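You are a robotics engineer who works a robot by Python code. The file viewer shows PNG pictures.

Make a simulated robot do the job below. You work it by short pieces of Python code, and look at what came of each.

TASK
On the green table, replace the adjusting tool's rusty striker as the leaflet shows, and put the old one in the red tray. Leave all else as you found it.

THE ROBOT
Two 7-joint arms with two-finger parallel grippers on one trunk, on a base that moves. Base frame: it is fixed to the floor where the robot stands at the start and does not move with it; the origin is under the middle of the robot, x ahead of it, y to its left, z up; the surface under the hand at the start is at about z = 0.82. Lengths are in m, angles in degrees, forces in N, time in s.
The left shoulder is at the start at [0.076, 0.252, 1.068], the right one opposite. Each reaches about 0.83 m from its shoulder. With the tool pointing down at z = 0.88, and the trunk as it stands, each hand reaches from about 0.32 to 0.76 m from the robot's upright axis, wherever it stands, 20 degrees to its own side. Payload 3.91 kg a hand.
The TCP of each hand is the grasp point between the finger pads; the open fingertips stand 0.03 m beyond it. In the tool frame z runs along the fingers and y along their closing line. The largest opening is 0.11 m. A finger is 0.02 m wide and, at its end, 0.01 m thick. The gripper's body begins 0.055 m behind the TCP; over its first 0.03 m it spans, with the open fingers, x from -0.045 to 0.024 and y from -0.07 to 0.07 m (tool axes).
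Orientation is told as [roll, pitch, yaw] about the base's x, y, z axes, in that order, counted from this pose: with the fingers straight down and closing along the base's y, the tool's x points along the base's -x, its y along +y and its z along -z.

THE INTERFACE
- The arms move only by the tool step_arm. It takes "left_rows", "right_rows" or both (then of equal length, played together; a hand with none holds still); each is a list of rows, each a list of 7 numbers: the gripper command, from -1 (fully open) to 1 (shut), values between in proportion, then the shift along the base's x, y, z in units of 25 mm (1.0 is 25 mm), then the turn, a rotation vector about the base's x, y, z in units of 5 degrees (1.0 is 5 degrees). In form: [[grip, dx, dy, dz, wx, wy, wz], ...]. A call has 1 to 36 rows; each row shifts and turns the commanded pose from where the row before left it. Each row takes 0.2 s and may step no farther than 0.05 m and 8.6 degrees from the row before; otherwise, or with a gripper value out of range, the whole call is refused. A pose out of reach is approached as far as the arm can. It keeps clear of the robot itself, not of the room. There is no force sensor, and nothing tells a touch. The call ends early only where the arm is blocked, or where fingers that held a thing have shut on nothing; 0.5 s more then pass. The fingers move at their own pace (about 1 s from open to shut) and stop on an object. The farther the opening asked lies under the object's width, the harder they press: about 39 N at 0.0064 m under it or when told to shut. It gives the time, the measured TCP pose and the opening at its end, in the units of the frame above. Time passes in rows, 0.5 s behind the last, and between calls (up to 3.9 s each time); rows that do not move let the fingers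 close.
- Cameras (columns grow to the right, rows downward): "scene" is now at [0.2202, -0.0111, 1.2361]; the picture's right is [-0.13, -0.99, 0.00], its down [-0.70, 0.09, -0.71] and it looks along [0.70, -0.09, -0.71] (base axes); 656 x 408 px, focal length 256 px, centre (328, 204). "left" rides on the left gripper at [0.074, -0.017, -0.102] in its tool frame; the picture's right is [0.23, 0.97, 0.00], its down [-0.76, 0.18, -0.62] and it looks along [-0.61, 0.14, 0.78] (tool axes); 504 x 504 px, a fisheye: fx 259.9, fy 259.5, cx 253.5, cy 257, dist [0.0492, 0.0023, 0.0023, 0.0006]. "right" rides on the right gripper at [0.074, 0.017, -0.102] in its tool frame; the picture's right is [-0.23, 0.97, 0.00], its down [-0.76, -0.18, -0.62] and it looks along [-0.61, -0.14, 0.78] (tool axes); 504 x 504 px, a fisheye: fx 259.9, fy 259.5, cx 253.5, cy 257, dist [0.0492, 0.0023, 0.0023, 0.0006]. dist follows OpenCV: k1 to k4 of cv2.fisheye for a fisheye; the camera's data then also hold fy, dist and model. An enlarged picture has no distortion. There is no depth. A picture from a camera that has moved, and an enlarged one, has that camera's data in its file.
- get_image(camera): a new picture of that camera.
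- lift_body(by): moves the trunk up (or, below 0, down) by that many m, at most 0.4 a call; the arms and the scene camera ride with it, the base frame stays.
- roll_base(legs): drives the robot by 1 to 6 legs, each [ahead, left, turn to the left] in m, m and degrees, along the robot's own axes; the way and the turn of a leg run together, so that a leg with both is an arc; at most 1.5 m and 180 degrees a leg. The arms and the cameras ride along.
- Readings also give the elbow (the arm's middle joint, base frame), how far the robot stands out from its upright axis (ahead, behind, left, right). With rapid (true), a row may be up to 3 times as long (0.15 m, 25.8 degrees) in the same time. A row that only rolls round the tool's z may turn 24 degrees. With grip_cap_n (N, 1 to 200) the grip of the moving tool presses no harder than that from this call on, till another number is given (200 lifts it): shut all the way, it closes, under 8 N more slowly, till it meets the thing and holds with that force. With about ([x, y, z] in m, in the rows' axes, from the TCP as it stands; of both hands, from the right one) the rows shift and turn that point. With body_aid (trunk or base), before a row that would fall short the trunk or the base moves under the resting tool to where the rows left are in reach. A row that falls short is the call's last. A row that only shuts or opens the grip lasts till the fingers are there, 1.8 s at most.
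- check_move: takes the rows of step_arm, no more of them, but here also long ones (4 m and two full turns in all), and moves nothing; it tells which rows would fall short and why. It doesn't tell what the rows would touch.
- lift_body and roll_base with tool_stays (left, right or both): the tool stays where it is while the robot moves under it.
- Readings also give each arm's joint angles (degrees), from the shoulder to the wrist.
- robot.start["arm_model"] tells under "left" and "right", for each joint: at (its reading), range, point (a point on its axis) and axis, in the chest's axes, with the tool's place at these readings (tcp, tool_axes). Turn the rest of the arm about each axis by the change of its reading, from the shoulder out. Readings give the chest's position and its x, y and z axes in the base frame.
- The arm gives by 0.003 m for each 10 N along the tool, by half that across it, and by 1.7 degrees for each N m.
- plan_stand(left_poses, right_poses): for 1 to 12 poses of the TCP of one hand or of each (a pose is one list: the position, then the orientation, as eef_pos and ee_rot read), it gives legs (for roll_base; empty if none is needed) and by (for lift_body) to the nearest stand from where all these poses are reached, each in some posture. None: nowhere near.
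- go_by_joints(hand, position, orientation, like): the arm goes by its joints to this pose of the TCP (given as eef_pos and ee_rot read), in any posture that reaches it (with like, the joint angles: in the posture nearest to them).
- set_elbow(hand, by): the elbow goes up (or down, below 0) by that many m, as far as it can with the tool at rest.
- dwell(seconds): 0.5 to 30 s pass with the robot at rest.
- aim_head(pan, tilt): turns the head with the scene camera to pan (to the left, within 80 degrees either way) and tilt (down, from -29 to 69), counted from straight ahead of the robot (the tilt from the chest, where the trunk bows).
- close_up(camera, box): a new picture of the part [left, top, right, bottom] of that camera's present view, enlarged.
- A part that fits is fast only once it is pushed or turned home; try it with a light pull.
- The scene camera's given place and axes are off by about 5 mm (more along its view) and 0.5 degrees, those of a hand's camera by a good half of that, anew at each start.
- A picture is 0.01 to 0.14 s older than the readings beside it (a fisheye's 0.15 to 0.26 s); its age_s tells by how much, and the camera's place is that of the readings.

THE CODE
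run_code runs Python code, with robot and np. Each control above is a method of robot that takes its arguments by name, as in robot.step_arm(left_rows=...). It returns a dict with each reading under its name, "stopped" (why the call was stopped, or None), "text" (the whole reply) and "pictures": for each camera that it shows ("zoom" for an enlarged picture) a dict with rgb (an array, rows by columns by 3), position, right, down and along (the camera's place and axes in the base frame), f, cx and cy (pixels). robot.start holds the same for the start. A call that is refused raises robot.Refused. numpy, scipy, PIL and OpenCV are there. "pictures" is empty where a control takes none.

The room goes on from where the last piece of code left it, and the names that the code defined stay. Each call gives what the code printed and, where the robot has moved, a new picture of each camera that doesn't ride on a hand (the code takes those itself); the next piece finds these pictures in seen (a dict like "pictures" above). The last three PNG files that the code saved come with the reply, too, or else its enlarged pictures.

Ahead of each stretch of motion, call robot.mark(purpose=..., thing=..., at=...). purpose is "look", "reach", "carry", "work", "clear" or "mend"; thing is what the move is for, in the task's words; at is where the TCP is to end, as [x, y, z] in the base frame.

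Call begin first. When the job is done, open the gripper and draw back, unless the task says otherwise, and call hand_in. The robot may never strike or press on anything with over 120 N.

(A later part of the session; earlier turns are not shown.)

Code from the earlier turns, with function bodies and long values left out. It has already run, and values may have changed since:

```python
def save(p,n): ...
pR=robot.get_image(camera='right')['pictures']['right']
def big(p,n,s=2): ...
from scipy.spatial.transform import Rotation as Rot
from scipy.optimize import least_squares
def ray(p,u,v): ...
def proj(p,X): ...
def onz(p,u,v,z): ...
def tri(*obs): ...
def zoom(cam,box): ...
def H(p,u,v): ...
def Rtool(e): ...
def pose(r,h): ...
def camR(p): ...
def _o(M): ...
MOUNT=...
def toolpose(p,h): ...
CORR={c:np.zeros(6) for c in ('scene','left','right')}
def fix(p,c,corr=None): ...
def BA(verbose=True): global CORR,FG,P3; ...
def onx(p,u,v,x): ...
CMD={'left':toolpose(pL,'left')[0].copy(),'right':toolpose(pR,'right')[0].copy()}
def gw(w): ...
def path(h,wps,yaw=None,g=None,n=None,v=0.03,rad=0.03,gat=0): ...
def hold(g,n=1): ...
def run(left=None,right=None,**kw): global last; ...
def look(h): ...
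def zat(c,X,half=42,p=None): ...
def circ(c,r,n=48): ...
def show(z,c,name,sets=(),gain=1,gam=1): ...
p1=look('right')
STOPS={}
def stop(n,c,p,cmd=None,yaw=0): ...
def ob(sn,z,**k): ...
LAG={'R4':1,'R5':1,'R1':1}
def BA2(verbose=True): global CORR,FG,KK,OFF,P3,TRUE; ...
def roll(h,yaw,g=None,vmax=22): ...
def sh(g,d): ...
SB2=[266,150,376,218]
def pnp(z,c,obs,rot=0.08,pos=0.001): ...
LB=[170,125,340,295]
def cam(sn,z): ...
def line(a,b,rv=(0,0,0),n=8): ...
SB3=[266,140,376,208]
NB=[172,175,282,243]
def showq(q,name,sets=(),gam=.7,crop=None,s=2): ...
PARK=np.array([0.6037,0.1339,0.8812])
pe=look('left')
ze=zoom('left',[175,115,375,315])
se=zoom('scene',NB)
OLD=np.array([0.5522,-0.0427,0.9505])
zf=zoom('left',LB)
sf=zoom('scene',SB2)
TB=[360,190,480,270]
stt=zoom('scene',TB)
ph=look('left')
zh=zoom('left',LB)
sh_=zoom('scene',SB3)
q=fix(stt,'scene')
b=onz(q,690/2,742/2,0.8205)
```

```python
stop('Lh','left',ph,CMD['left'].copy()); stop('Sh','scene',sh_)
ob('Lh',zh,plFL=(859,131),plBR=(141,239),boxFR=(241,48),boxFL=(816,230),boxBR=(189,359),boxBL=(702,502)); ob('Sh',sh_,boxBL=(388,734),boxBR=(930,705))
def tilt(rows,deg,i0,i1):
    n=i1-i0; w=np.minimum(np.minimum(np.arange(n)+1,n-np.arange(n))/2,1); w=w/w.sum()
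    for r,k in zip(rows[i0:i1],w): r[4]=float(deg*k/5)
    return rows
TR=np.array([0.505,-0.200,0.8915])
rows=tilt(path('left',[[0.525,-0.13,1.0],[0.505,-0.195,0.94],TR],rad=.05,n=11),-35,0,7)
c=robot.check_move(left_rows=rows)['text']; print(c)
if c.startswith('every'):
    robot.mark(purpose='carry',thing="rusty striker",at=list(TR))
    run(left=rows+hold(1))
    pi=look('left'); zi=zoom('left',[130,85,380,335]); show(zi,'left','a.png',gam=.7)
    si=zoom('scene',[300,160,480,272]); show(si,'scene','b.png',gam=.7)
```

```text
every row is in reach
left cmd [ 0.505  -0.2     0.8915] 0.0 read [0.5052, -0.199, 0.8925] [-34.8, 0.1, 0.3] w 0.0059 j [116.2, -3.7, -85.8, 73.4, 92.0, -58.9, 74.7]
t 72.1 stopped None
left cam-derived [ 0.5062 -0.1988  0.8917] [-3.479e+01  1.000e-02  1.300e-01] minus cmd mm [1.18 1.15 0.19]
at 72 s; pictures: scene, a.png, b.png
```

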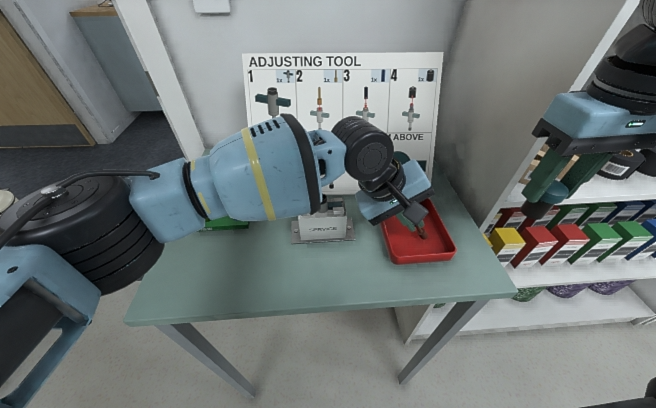

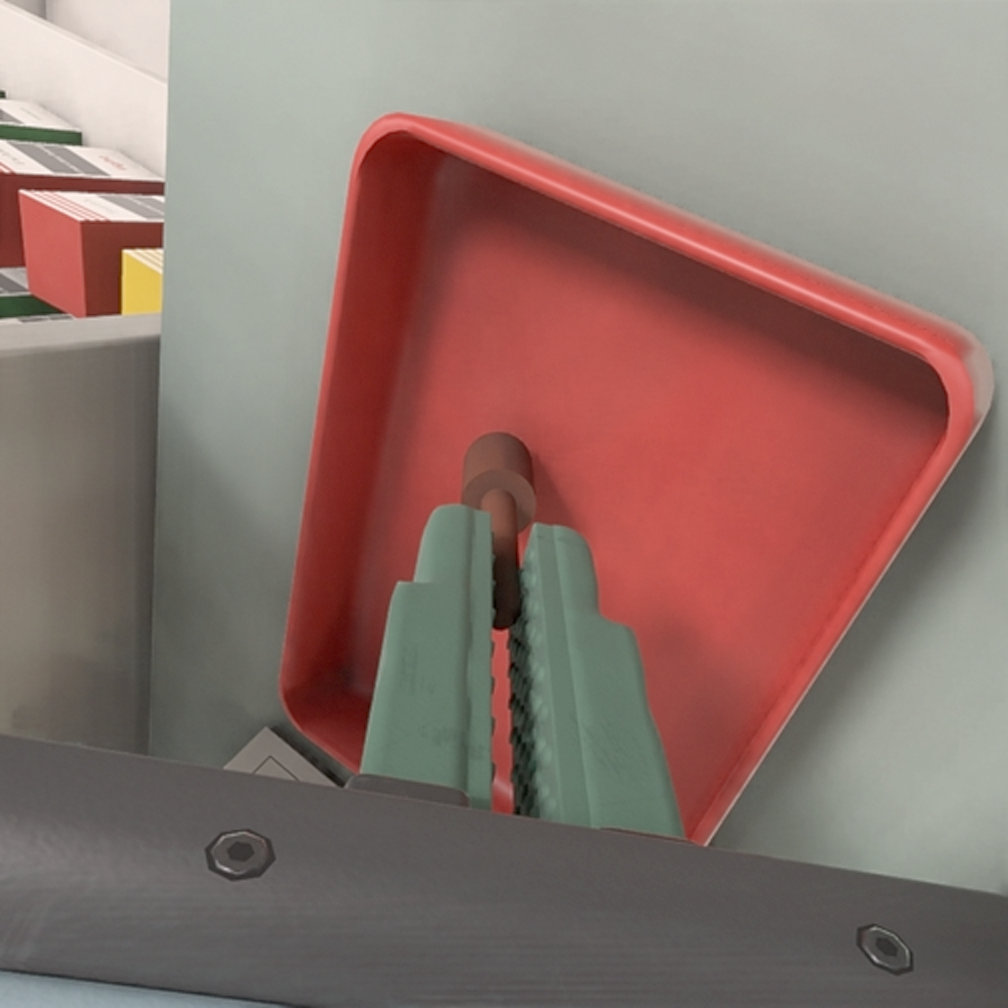

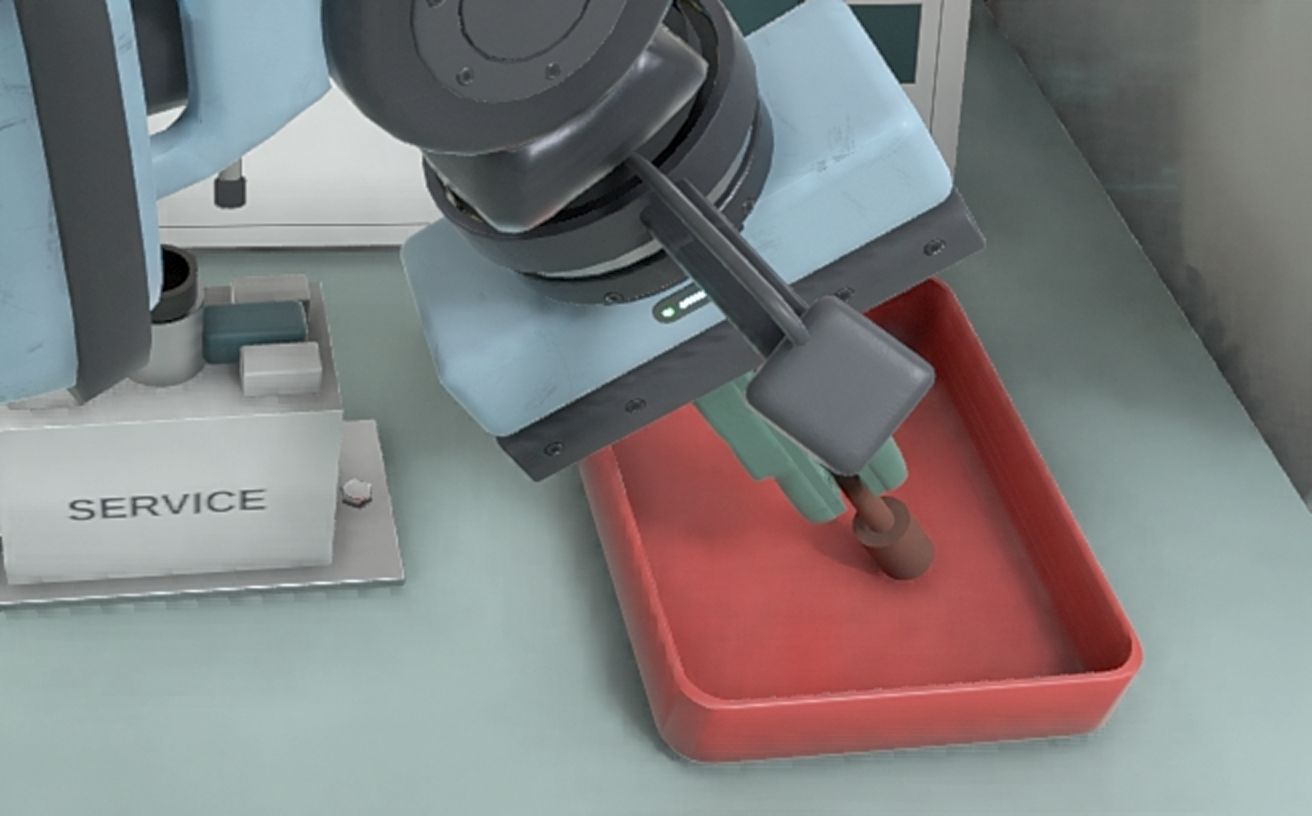

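```python
BA2(False); print(P3['tip'],P3['shoulder'])
NEW=np.array([0.6071,0.1938,0.9004])
g26=gw(0.026)
rows=path('left',[[0.505,-0.184,0.925],[0.52,-0.125,0.995],[0.575,0.07,0.995],[*NEW[:2],0.965],NEW],g=g26,rad=.045,v=.034)
rows=tilt(rows,35,4,12); c=robot.check_move(left_rows=rows)['text']; print(len(rows),c)
if c.startswith('every'):
    robot.mark(purpose='clear',thing="rusty striker",at=list(TR))
    run(left=hold(g26))
    robot.mark(purpose='reach',thing="new striker",at=list(NEW))
    run(left=rows+hold(g26))
    pj_=look('left'); zj=zoom('left',[140,125,340,325]); show(zj,'left','a.png',[np.array([P3[k] for k in P3])],gam=.7)
    sj=zoom('scene',NB); show(sj,'scene','b.png',gam=.7)
    show(zoom('scene',TB),'scene','c.png',gam=.7)
```

```text
out boxBL L0 [0.2 2.1]
  out plBR R5 [-0.5 -3.1]
  out boxBR R6 [ 1.  -2.4]
  out plFL Lh [-2.1  0. ]
  out plBR Lh [ 2.4 -0.1]
  out boxFL Lh [-2.4 -0.4]
  out boxBR Lh [ 2.2 -0.8]
  out boxBL Lh [-1.9 -2.7]
rms 0.75 max 4.7 FG [-0.09  0.84  0.14 -0.15] OFF {'left': array([ 0.52, -0.21,  0.45]), 'right': array([-0.91, -0.18, -0.89])}
scene [-0.6  3.6 -4.4] [ 0.3  -0.04 -0.07]
left [-1.   3.4 -0.5] [0.17 0.11 0.23]
right [ 0.1  2.  -0. ] [ 0.01  0.13 -0.06]
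L0 [0.4146 0.1232 1.0863] [ 0.23 -0.06  0.35] [-0.1   0.11  0.13]
R0 [ 0.3919 -0.1833  1.0542] [-0.74  0.05 -0.63] [-0.07  0.04  0.07]
R1 [ 0.5546 -0.0445  1.0042] [-1.73 -0.33 -0.8 ] [-0.08  0.13  0.07]
R2 [ 0.5556 -0.0435  0.9724] [-1.05 -0.26 -1.09] [-0.04  0.11  0.03]
R4 [ 0.5557 -0.0433  0.9723] [-0.85 -0.08 -1.18] [-0.05  0.17  8.26]
R5 [ 0.5556 -0.0433  0.974 ] [-1.03 -0.15 -1.02] [ 0.13 -0.06 53.84]
R6 [ 0.5533 -0.0434  0.9731] [-1.49 -0.29 -0.6 ] [-6.000e-02 -8.000e-02  9.004e+01]
R7 [ 0.5542 -0.0434  0.9745] [-0.6  -0.3  -0.85] [ 2.300e-01 -1.200e-01 -1.222e+02]
R8 [ 0.5542 -0.0433  0.9761] [-0.57 -0.24 -0.9 ] [ 0.21 -0.05 -2.17]
La [ 0.5546 -0.0431  0.9857] [ 0.5  -0.3   0.67] [-0.19  0.07  0.1 ]
Lb [ 0.5535 -0.043   0.9535] [ 1.1  -0.36  1.04] [-0.22  0.01  0.18]
Ld [0.6041 0.1344 0.9031] [0.36 0.23 1.14] [-0.11  0.16  0.02]
Le [0.6045 0.1334 0.8817] [ 0.81 -0.48  0.45] [-0.25  0.11  0.12]
Lh [ 0.5523 -0.043   1.0055] [ 0.12 -0.32 -0.96] [-0.22  0.08  0.1 ]
box centre [ 0.5539 -0.0433  0.8872] plate [ 0.5542 -0.0435  0.8227]
[0.60712812 0.19365739 0.88892744] [0.60731242 0.1938413  0.84464143]
17 every row is in reach
left cmd [ 0.505  -0.2     0.8915] 0.0 read [0.5053, -0.1989, 0.8926] [-34.8, 0.1, 0.3] w 0.0263 j [116.2, -3.7, -85.8, 73.4, 92.0, -58.9, 74.7]
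t 72.7 stopped None
left cmd [0.6071 0.1938 0.9004] 0.0 read [0.6067, 0.1932, 0.9015] [0.1, 0.0, 0.0] w 0.0263 j [126.3, 31.1, -92.8, 78.2, 93.6, -90.2, 47.0]
t 76.5 stopped None
left cam-derived [0.6069 0.1948 0.901 ] [ 0.03  0.13 -0.14] minus cmd mm [-0.19  0.97  0.64]
at 77 s; pictures: scene, a.png, b.png, c.png
```

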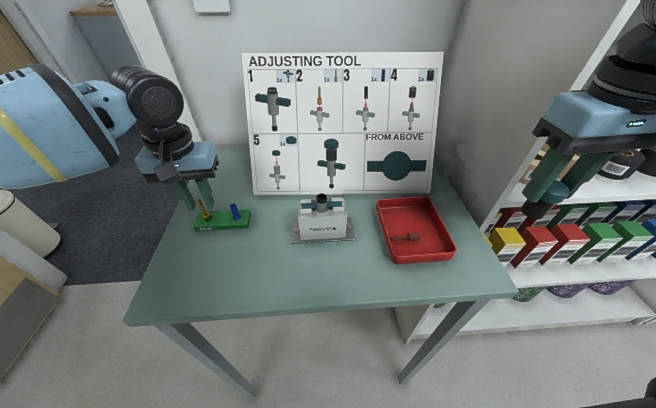

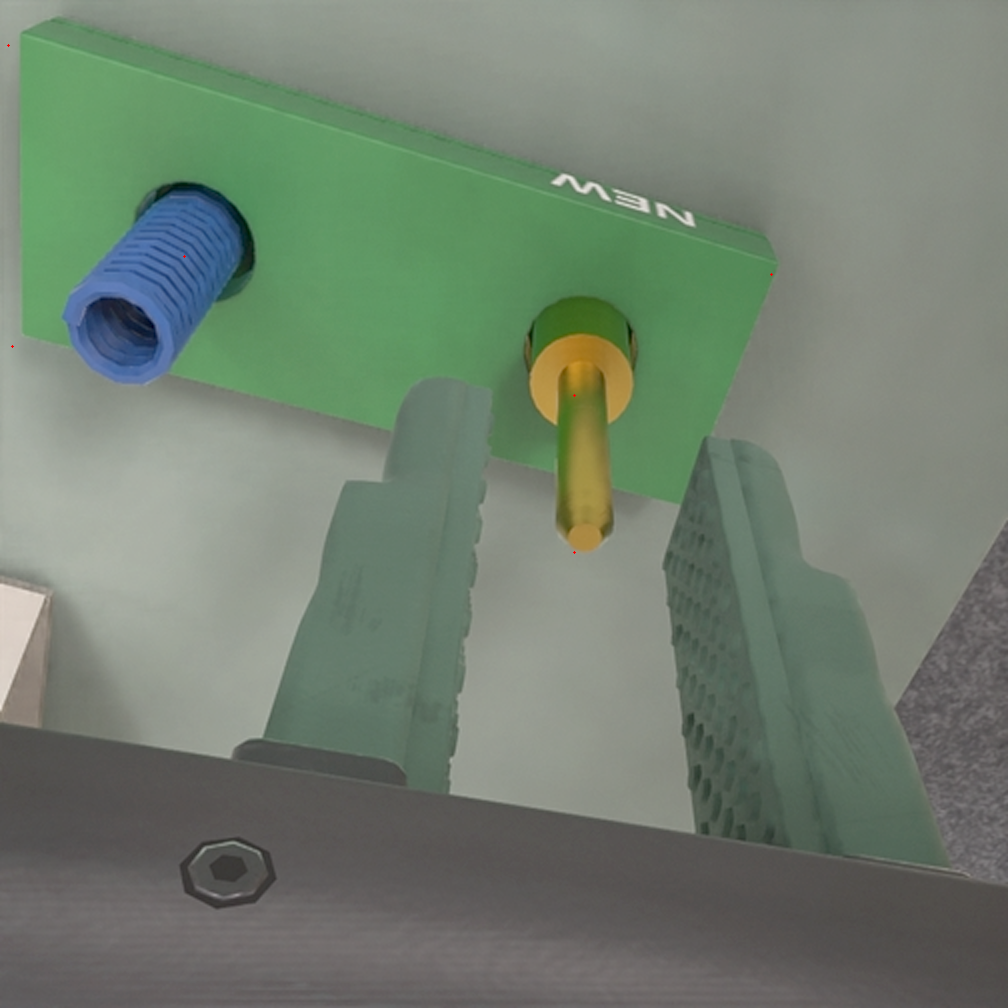

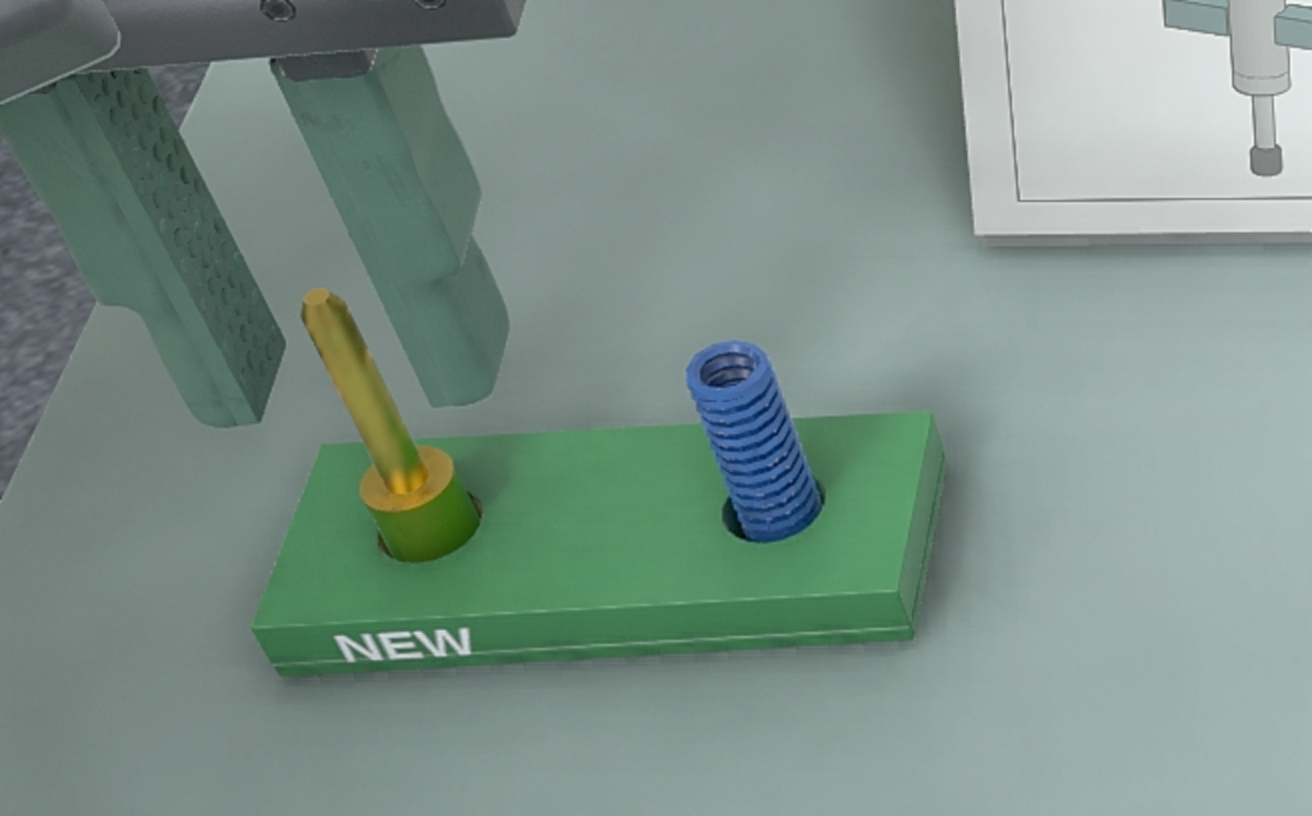

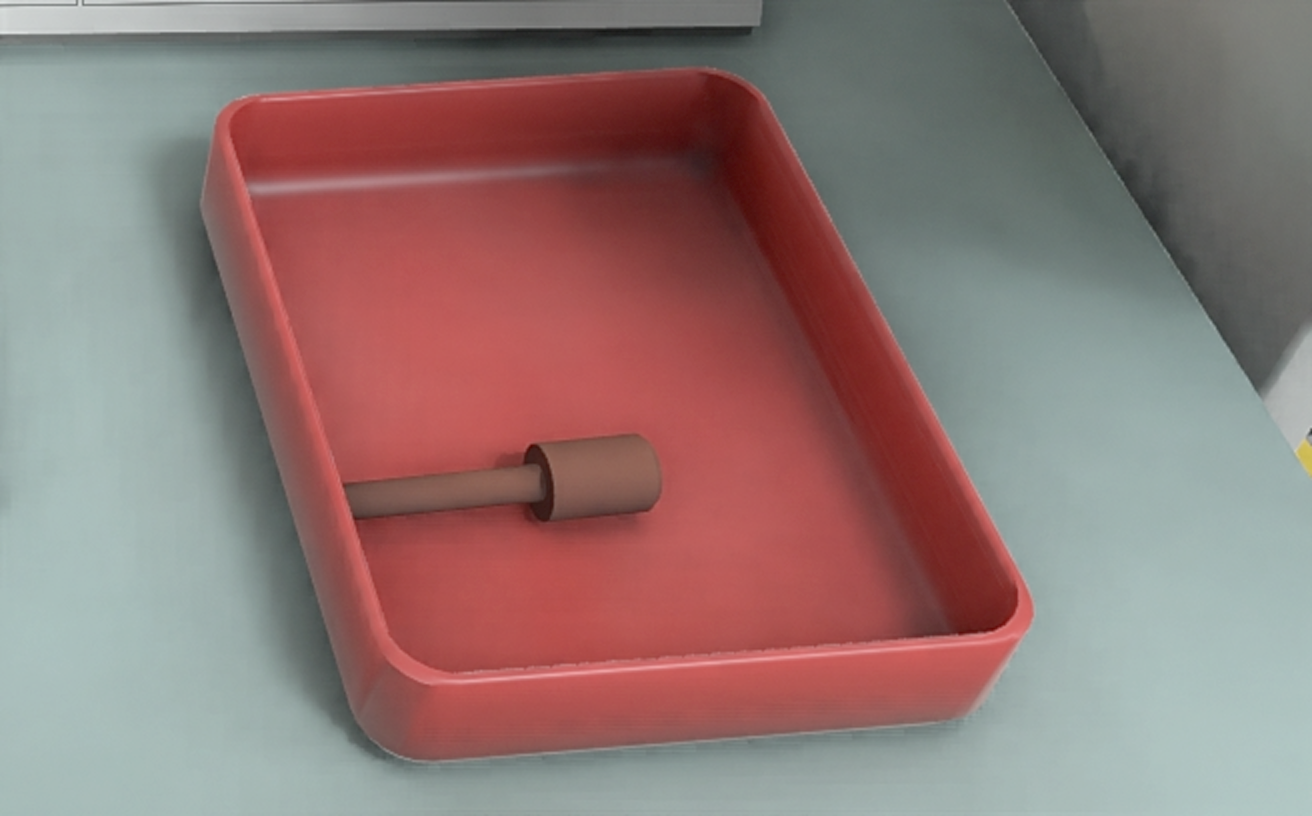

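```python
def handof(q,h):
    R=camR(q)@Rot.from_rotvec(CORR[h][3:]).as_matrix().T; t=q['position']-R@CORR[h][:3]
    Rt=R@MOUNT[h][1].T; return t-Rt@MOUNT[h][0],Rt
STOPS['Lh']=('left',ph,None,0); LAG['Lh']=1; BA2(False); print(P3['tip'],P3['shoulder'])
q=pnp(zj,'left',dict(blkFR=(21,34),blkFL=(777,263),blkBR=(23,333),shoulder=(581,382),tip=(585,537)),pos=.002)
t,R=handof(q,'left'); print(t,(t-CMD['left'])*1e3,'tip in hand',(P3['tip']-t)*1e3)
qs=pnp(sj,'scene',dict(blkFR=(898,590),blkFL=(251,627),blkBR=(931,411),shoulder=(407,479)),rot=.03,pos=.0005)
print('finger corners',proj(qs,[t+R@[.01,.0139,.03],t+R@[-.01,.0139,.03],t+R@[.01,-.0139,.03]])*2,'seen (259,424) (286,345) (432,406)')
print('spring top',tri(H(q,119,329),H(qs,728,368)))
```

```text
out plBR R5 [-0.4 -3. ]
  out boxBR R6 [ 1.1 -2.4]
rms 0.66 max 2.99 FG [-0.09  0.84  0.13 -0.19] OFF {'left': array([ 0.57, -0.26,  0.82]), 'right': array([-0.94, -0.19, -1.05])}
scene [-0.3  3.4 -4.2] [ 0.28 -0.07 -0.03]
left [-1.1  3.4 -0.5] [0.14 0.14 0.27]
right [-0.  2.  0.] [ 0.01  0.15 -0.03]
L0 [0.4147 0.123  1.0864] [ 0.27 -0.22  0.45] [-0.09  0.14  0.13]
R0 [ 0.3918 -0.1833  1.054 ] [-0.77  0.08 -0.81] [-0.06  0.04  0.07]
R1 [ 0.5545 -0.0446  1.0041] [-1.8  -0.42 -0.9 ] [-0.06  0.13  0.07]
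R2 [ 0.5555 -0.0435  0.9723] [-1.08 -0.29 -1.22] [-0.04  0.11  0.02]
R4 [ 0.5557 -0.0433  0.9722] [-0.88 -0.12 -1.34] [-0.05  0.17  8.25]
R5 [ 0.5556 -0.0434  0.9738] [-1.04 -0.17 -1.19] [ 0.12 -0.07 53.84]
R6 [ 0.5533 -0.0434  0.973 ] [-1.51 -0.3  -0.7 ] [-7.000e-02 -1.000e-01  9.003e+01]
R7 [ 0.5541 -0.0434  0.9743] [-0.67 -0.29 -1.02] [ 2.2000e-01 -1.1000e-01 -1.2222e+02]
R8 [ 0.5542 -0.0434  0.976 ] [-0.61 -0.27 -1.05] [ 0.21 -0.04 -2.17]
La [ 0.5545 -0.0431  0.9857] [ 0.43 -0.34  0.7 ] [-0.19  0.07  0.1 ]
Lb [ 0.5535 -0.043   0.9535] [ 1.05 -0.37  1.02] [-0.22  0.02  0.18]
Ld [0.604  0.1344 0.9033] [0.33 0.17 1.31] [-0.11  0.17  0.02]
Le [0.6045 0.1334 0.8818] [ 0.78 -0.54  0.61] [-0.26  0.11  0.12]
box centre [ 0.5539 -0.0433  0.8872] plate [ 0.5542 -0.0434  0.8227]
[0.60721808 0.19364885 0.88902151] [0.60740763 0.19387193 0.84471025]
pnp d [ 1.13 -1.04  2.28] [ 0.02 -0.03  0.04] max res 1.2
[0.60806997 0.19381325 0.90335558] [0.96997261 0.01324517 2.95558393] tip in hand [ -0.85189658  -0.16439723 -14.33407777]
pnp d [-0.04 -0.01 -0.11] [ 0.  0. -0.] max res 1.0
finger corners [[249.84139003 409.5927784 ]
 [278.4243283  325.82424496]
 [424.04894244 394.07427475]] seen (259,424) (286,345) (432,406)
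spring top (array([0.6037, 0.1331, 0.8674]), [0.0002, 0.0002])
at 77 s; pictures: none, as the robot has not moved
```

```python
robot.mark(purpose='reach',thing="new striker",at=list(NEW))
run(left=hold(1),grip_cap_n=20)
zk=zoom('left',LB); sk=zoom('scene',NB); show(sk,'scene','c.png',gam=.7)
if 0.004<last['left_width']<0.008:
    robot.mark(purpose='carry',thing="new striker",at=list(OLD))
    run(left=path('left',[NEW+[0,0,0.075],[0.567,0.02,1.02],[*OLD[:2],1.02],OLD+[0,0,0.051]],rad=.04,v=.028)+hold(1,2))
    pl=look('left'); zl_=zoom('left',LB); show(zl_,'left','a.png',gam=.7)
    sl=zoom('scene',SB3); show(sl,'scene','b.png',gam=.7)
```

```text
left cmd [0.6071 0.1938 0.9004] 0.0 read [0.6068, 0.1932, 0.9016] [0.1, 0.0, 0.0] w 0.0059 j [126.3, 31.0, -92.8, 78.2, 93.6, -90.3, 47.0]
t 78.1 stopped None
left cmd [ 0.5522 -0.0427  1.0015] 0.0 read [0.5529, -0.0442, 1.0014] [0.1, -0.1, 0.0] w 0.0059 j [135.4, -0.3, -87.9, 64.1, 101.2, -97.7, 65.4]
t 81.4 stopped None
left cam-derived [ 0.5527 -0.0433  1.0027] [ 0.07 -0.02 -0.13] minus cmd mm [ 0.47 -0.64  1.24]
at 81 s; pictures: scene, c.png, a.png, b.png
```

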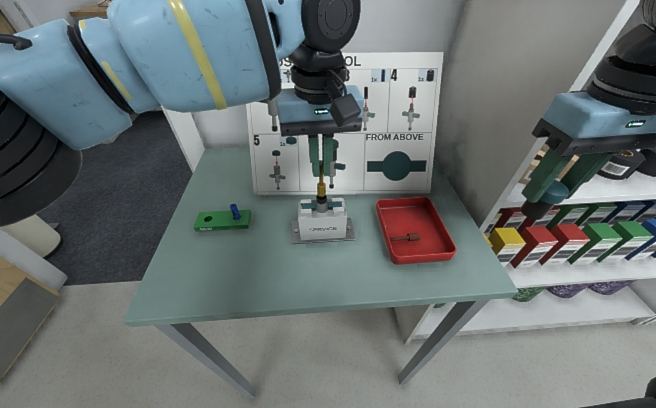

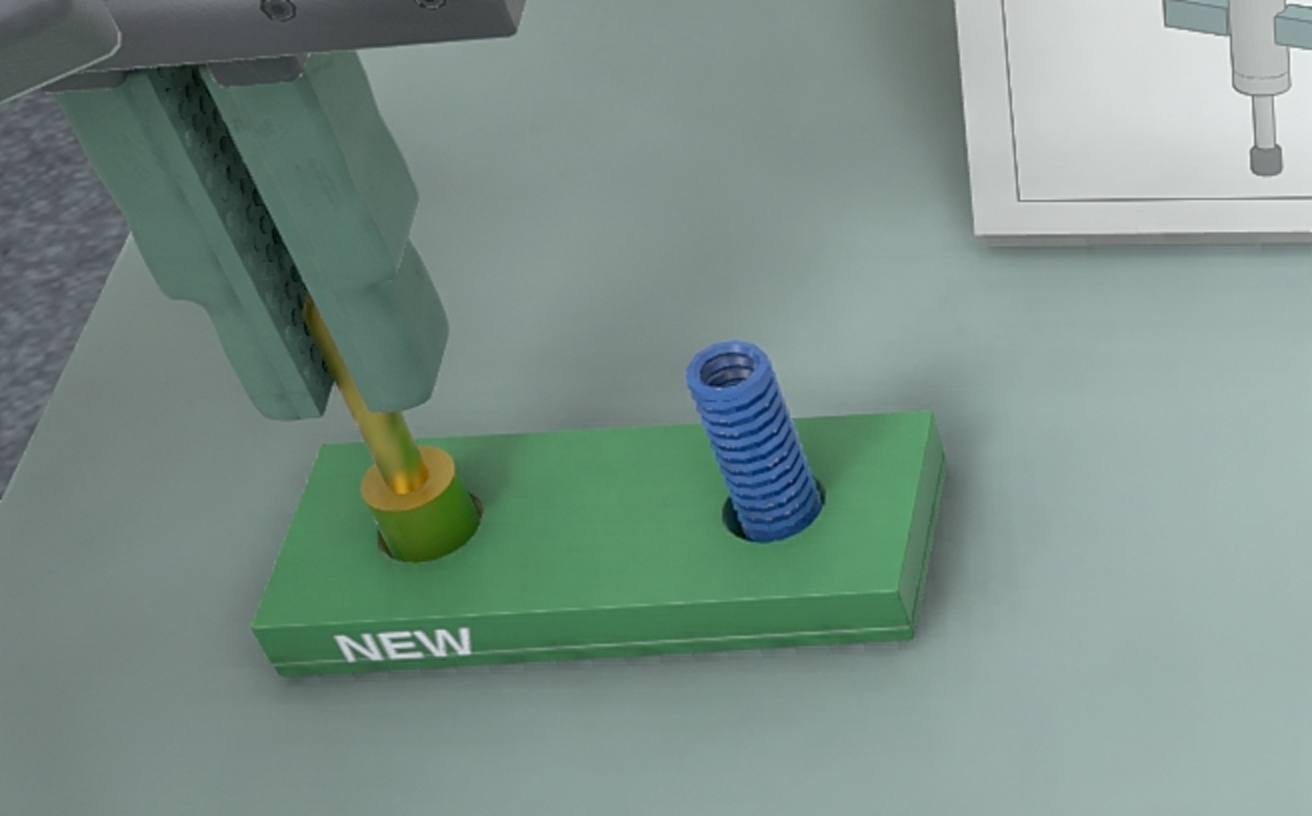

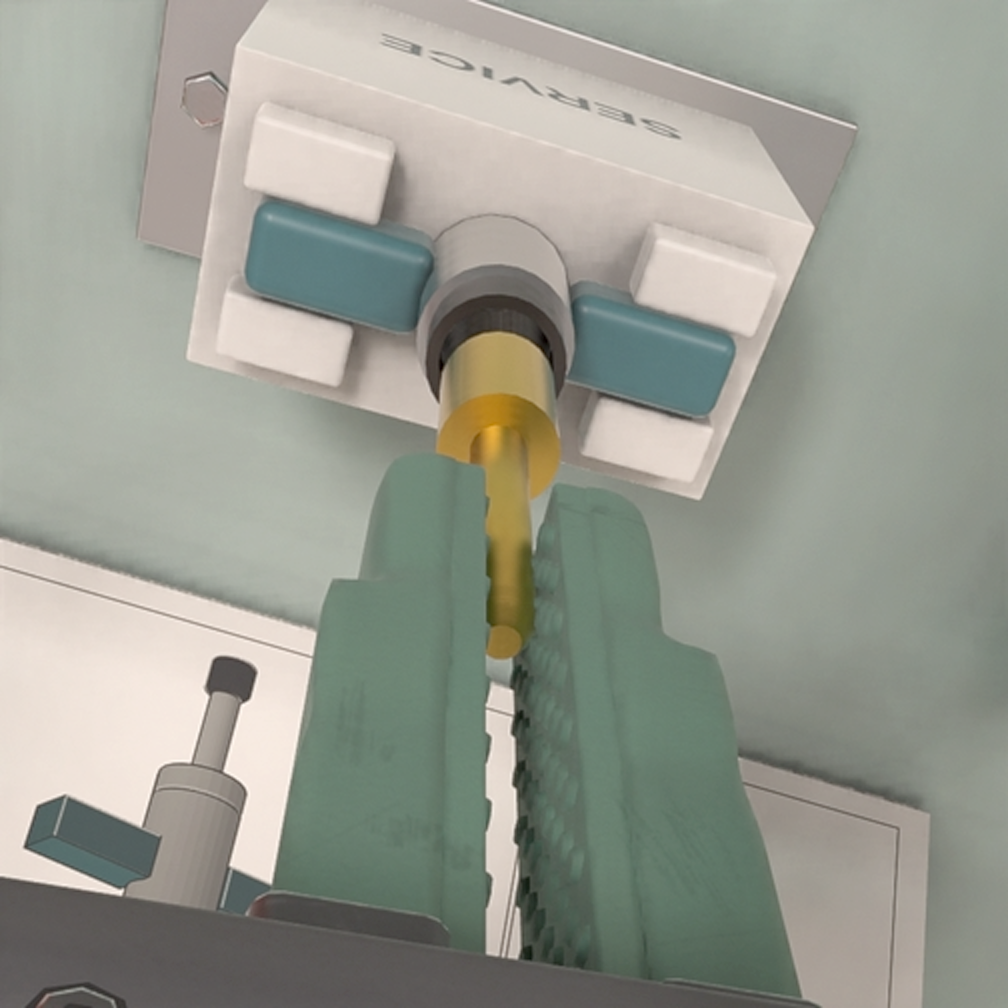

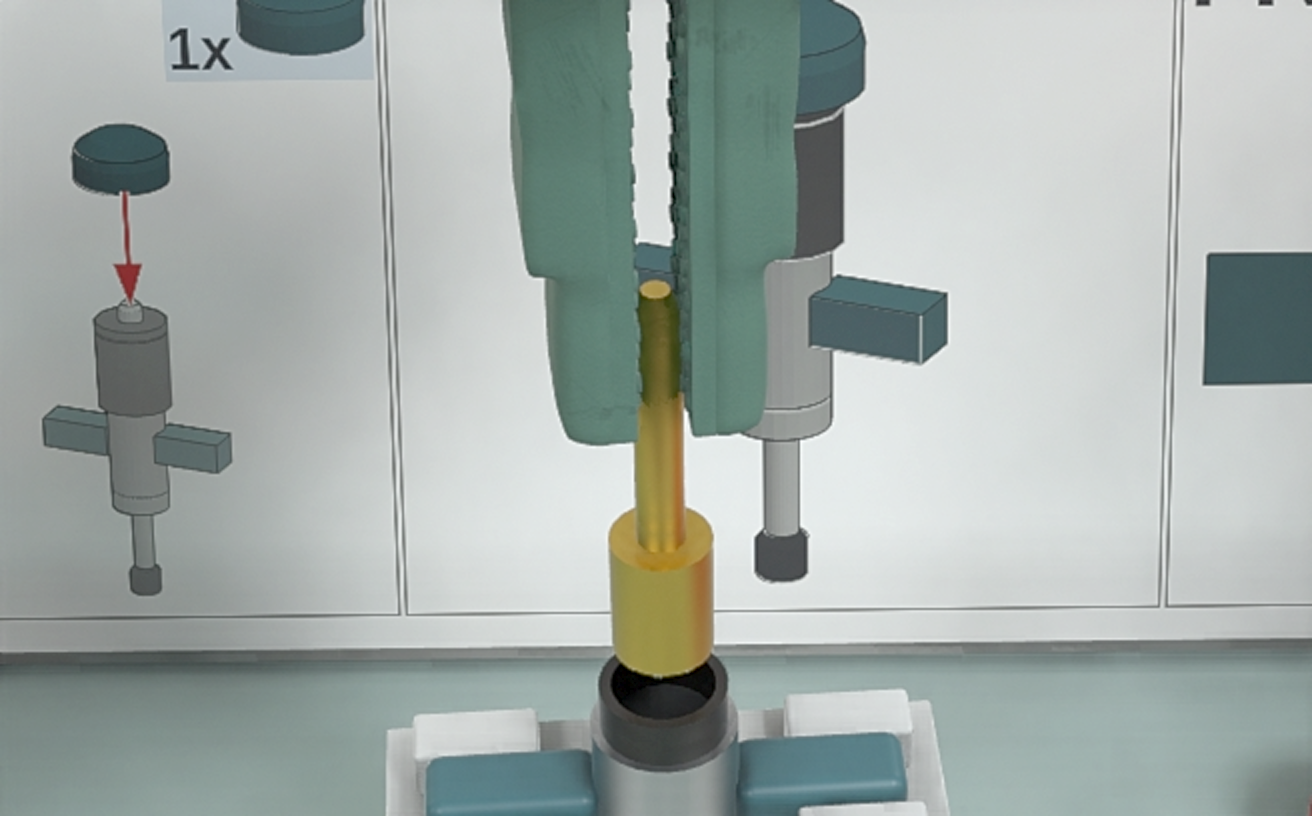

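```python
robot.dwell(seconds=0.5)
pl=look('left'); zl_=zoom('left',LB); show(zl_,'left','a.png',gam=.7)
sl=zoom('scene',SB3)
FB=[225,160,285,220]; zl3=zoom('left',FB); show(zl3,'left','b.png',gam=.7)
FS=[300,180,344,207]; sl3=zoom('scene',FS); show(sl3,'scene','c.png',gam=.7)
```

```text
left cam-derived [ 0.5526 -0.0433  1.0027] [ 0.06  0.   -0.15] minus cmd mm [ 0.44 -0.58  1.21]
at 82 s; pictures: scene, a.png, b.png, c.png
```

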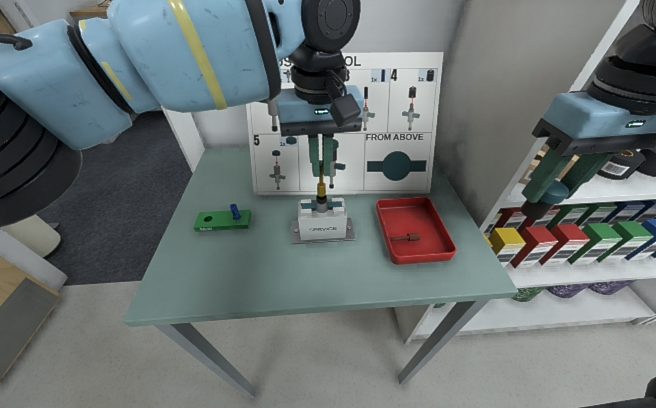

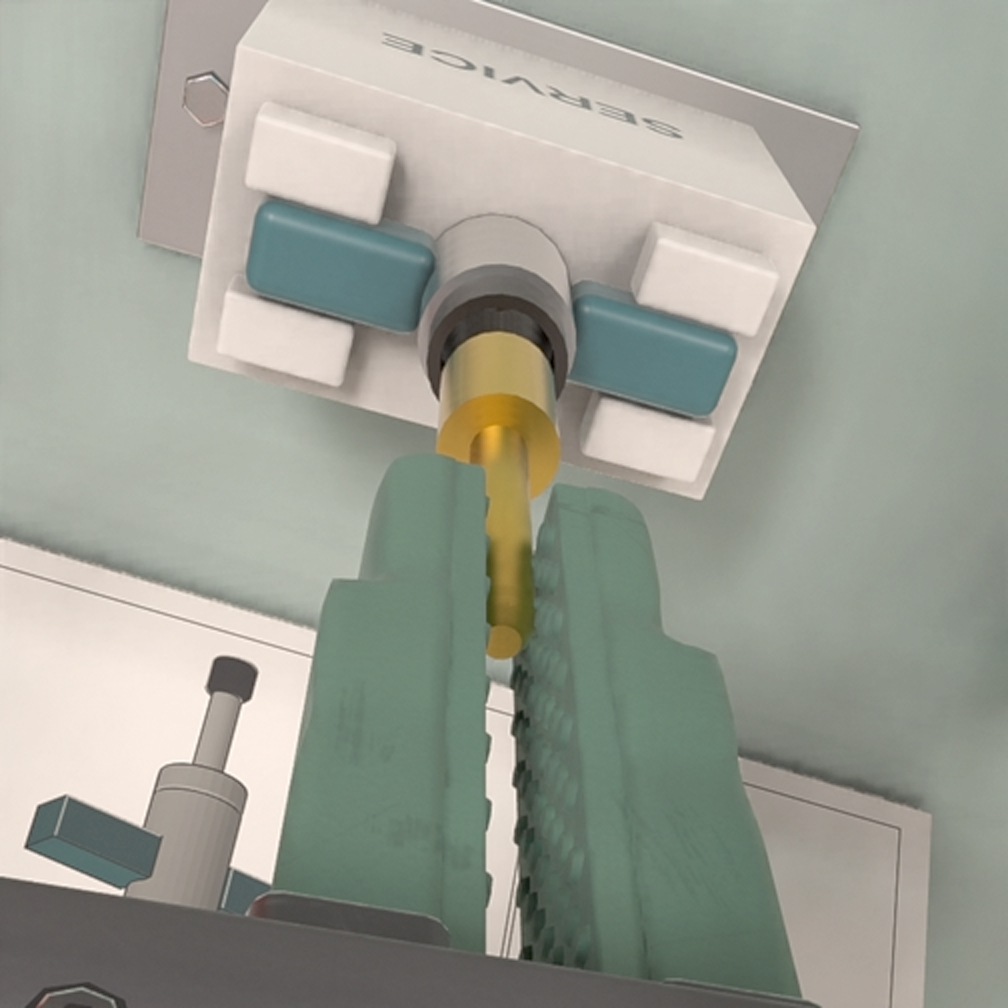

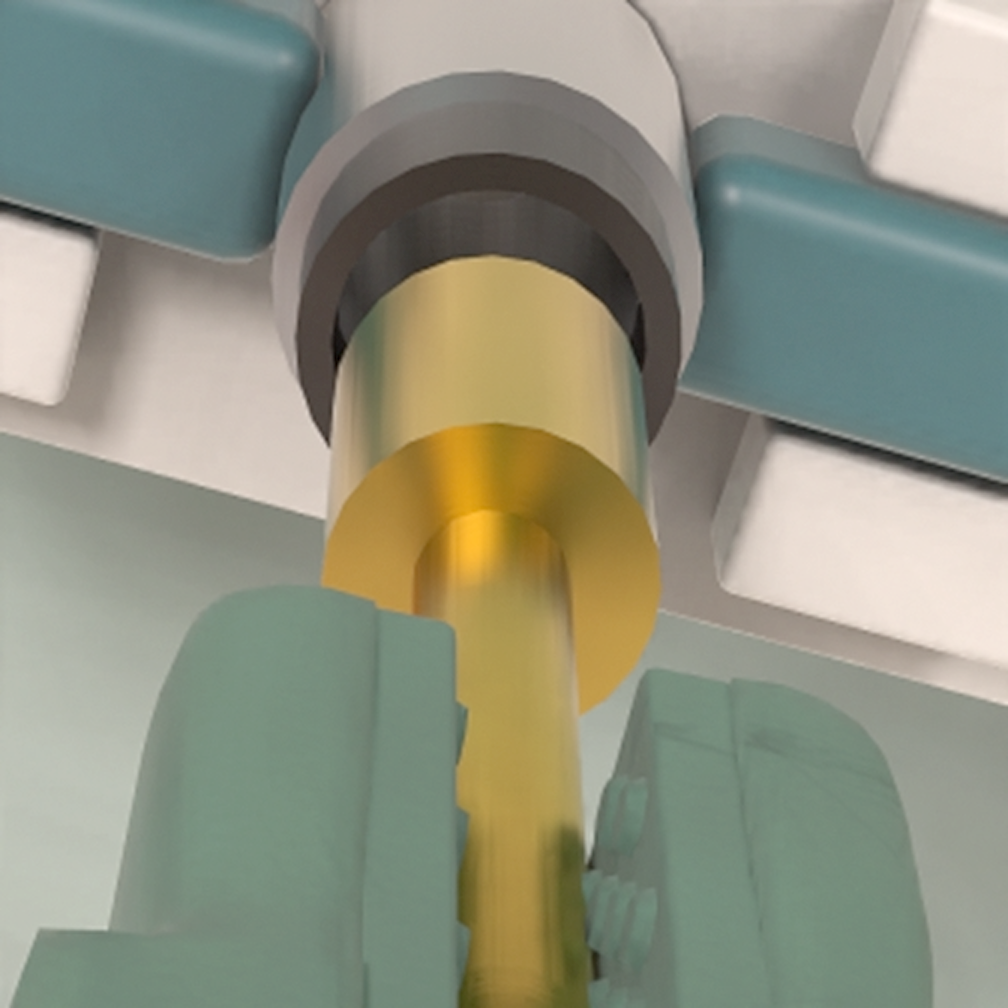

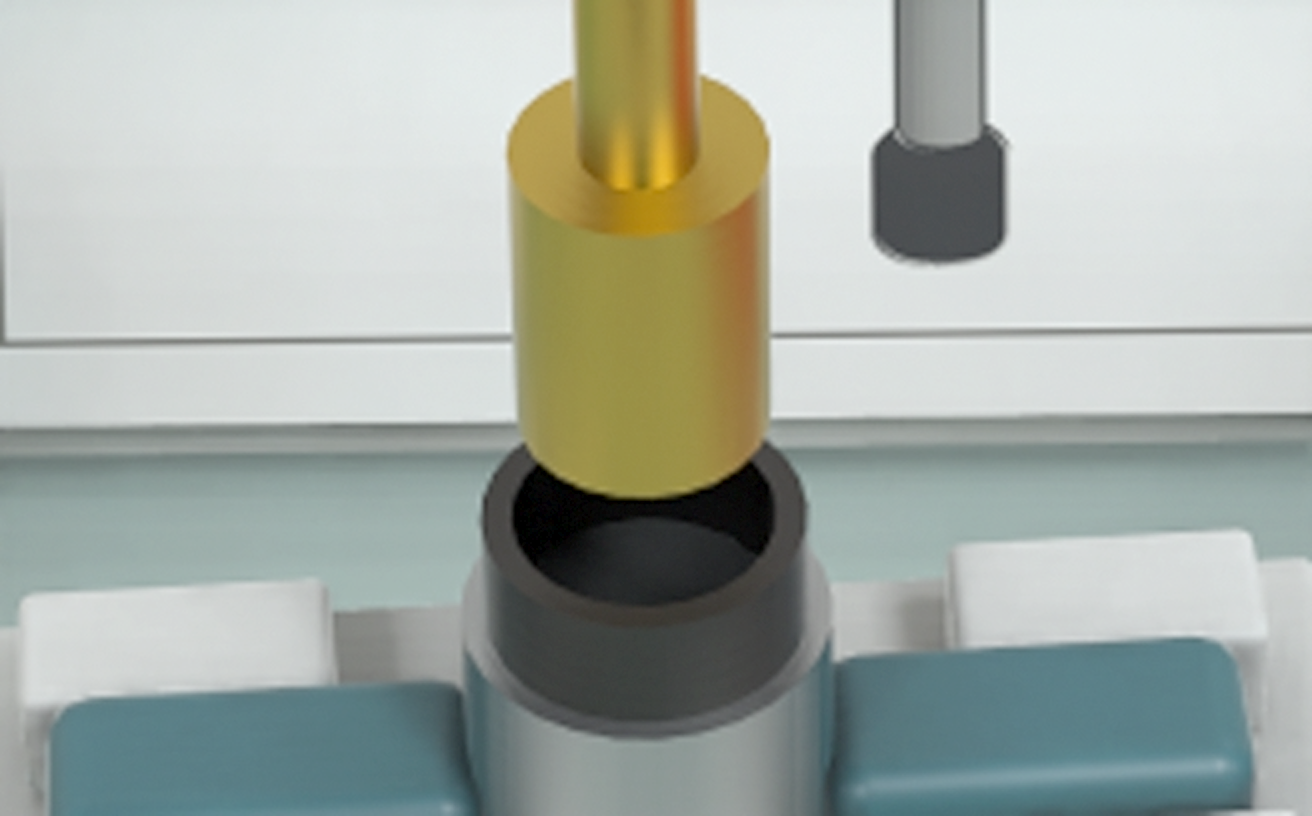

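```python
def samecam(q,z):
    o=dict(z)
    for k in ('position','right','down','along'): o[k]=q[k]
    return o
def fitc(obs,c0,r,free=False):
    def res(x):
        o=[]
        for q,uv in obs:
            for u,v in uv: o.append(np.linalg.norm(onz(q,u/2,v/2,x[2])[:2]-x[:2])-x[3])
        return np.r_[o,(x[3]-r)*(0.01 if free else 10)]*1e4
    s=least_squares(res,[*c0,r],x_scale=1e-3); return s.x.round(5),np.abs(s.fun).max().round(2)
qL=pnp(zl_,'left',dict(plFL=(859,127),plBR=(137,237),boxFR=(237,46),boxFL=(816,226),boxBR=(188,359),boxBL=(703,499)),pos=.002)
print(handof(qL,'left')[0]-CMD['left'])
qS=pnp(sl,'scene',dict(boxBL=(387,730),boxBR=(931,701)),rot=.02,pos=.0004)
a,b=samecam(qL,zl3),samecam(qS,sl3)
print('bore',fitc([(a,[(490,190),(333,345),(646,340),(352,270),(400,216),(550,198),(600,231),(634,280)]),(b,[(513,517),(775,517),(644,605)])],[.553,-.043,.9175],.008,True))
print('collar',fitc([(a,[(490,153),(297,345),(681,345)]),(b,[(482,517),(806,517),(644,628)])],[.553,-.043,.9175],.01,True))
shd=fitc([(a,[(492,423),(660,580),(330,545),(378,468),(590,450),(640,505),(635,665),(585,711)]),(b,[(508,152),(769,152),(639,235)])],[.553,-.043,.947],.0076,True);print('shoulder',shd)
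print('foot',fitc([(a,[(490,255),(425,268),(366,318),(545,264),(600,300),(630,348)]),(b,[(643,498),(540,462),(745,463),(580,487),(706,487)])],[.553,-.043,.925],shd[0][3]))
```

```text
pnp d [ 0.55 -0.05 -0.44] [-0.   -0.02  0.05] max res 1.1
[ 0.0010034  -0.00056954  0.00079437]
pnp d [ 0.05  0.03 -0.02] [ 0. -0.  0.] max res 0.4
bore (array([ 0.55318, -0.04297,  0.91753,  0.00806]), np.float64(1.63))
collar (array([ 0.55344, -0.04295,  0.91716,  0.00992]), np.float64(0.85))
shoulder (array([ 0.55295, -0.04312,  0.94684,  0.00761]), np.float64(0.64))
foot (array([ 0.55302, -0.04311,  0.92606,  0.00761]), np.float64(1.05))
at 82 s; pictures: none, as the robot has not moved
```

```python
INS=OLD+[0.00025,0.00018,0]
robot.mark(purpose='carry',thing="new striker",at=list(INS))
run(left=path('left',[INS+[0,0,0.046],INS+[0,0,0.037]],n=4,rad=.003))
sm=zoom('scene',FS); show(sm,'scene','c.png',gam=.7); zm=zoom('left',FB); show(zm,'left','b.png',gam=.7)
```

```text
left cmd [ 0.5524 -0.0425  0.9875] 0.0 read [0.5529, -0.0432, 0.9888] [0.1, -0.1, 0.0] w 0.0059 j [134.1, 0.2, -88.4, 65.4, 100.3, -96.5, 66.0]
t 83.0 stopped None
at 83 s; pictures: scene, c.png, b.png
```

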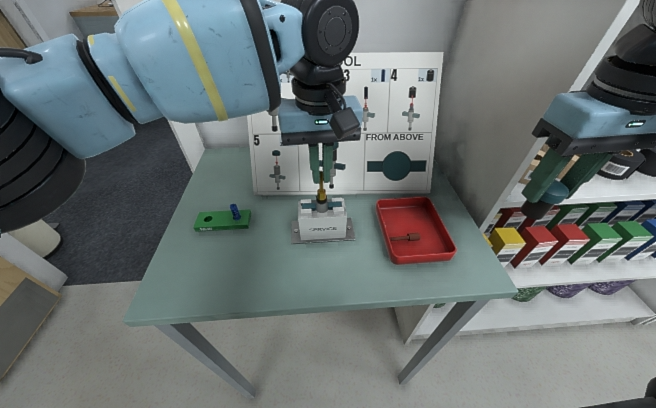

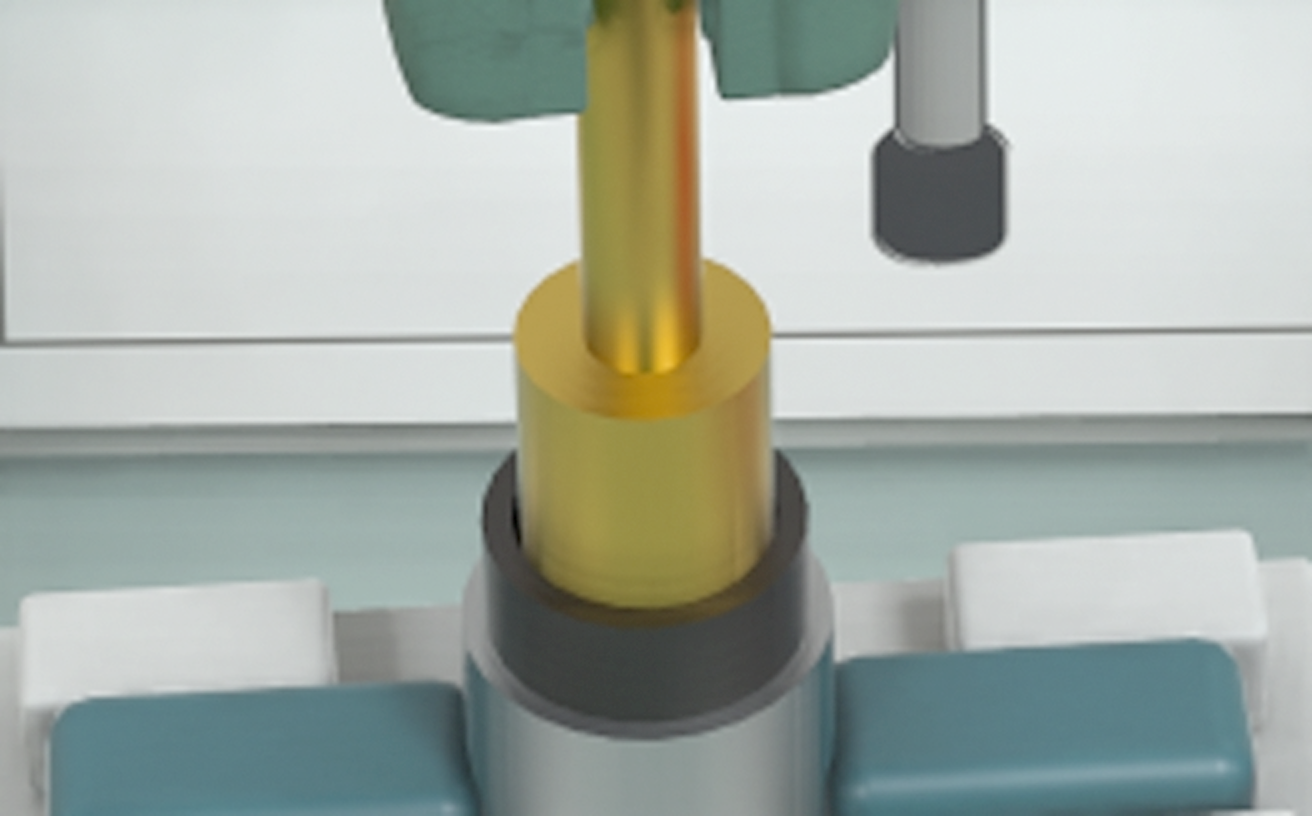

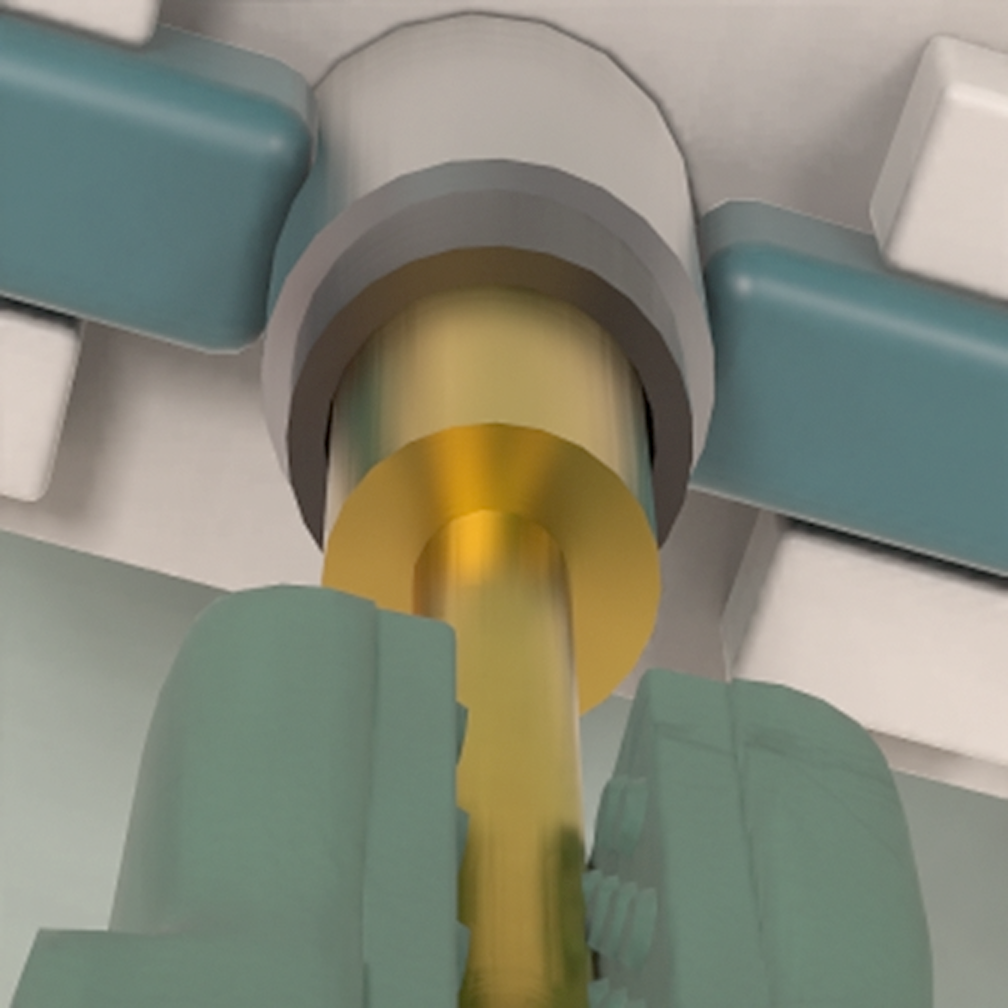

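```python
E_=INS+[0.0003,0.0001,-0.0008]
robot.mark(purpose='carry',thing="new striker",at=list(E_))
run(left=path('left',[E_],n=6))
robot.mark(purpose='clear',thing="new striker",at=list(E_))
g28=gw(0.028)
run(left=hold(g28))
sn_=zoom('scene',SB2); show(sn_,'scene','b.png',gam=.7); zn=zoom('left',LB); show(zn,'left','a.png',gam=.7)
```

```text
left cmd [ 0.5528 -0.0424  0.9497] 0.0 read [0.5523, -0.0429, 0.9501] [0.1, -0.1, 0.0] w 0.0059 j [130.4, 0.9, -89.7, 67.7, 97.6, -93.7, 67.1]
t 84.5 stopped None
left cmd [ 0.5528 -0.0424  0.9497] 0.0 read [0.5524, -0.0429, 0.9501] [0.1, -0.1, 0.0] w 0.0281 j [130.4, 0.9, -89.7, 67.7, 97.6, -93.7, 67.0]
t 85.1 stopped None
at 85 s; pictures: scene, b.png, a.png
```

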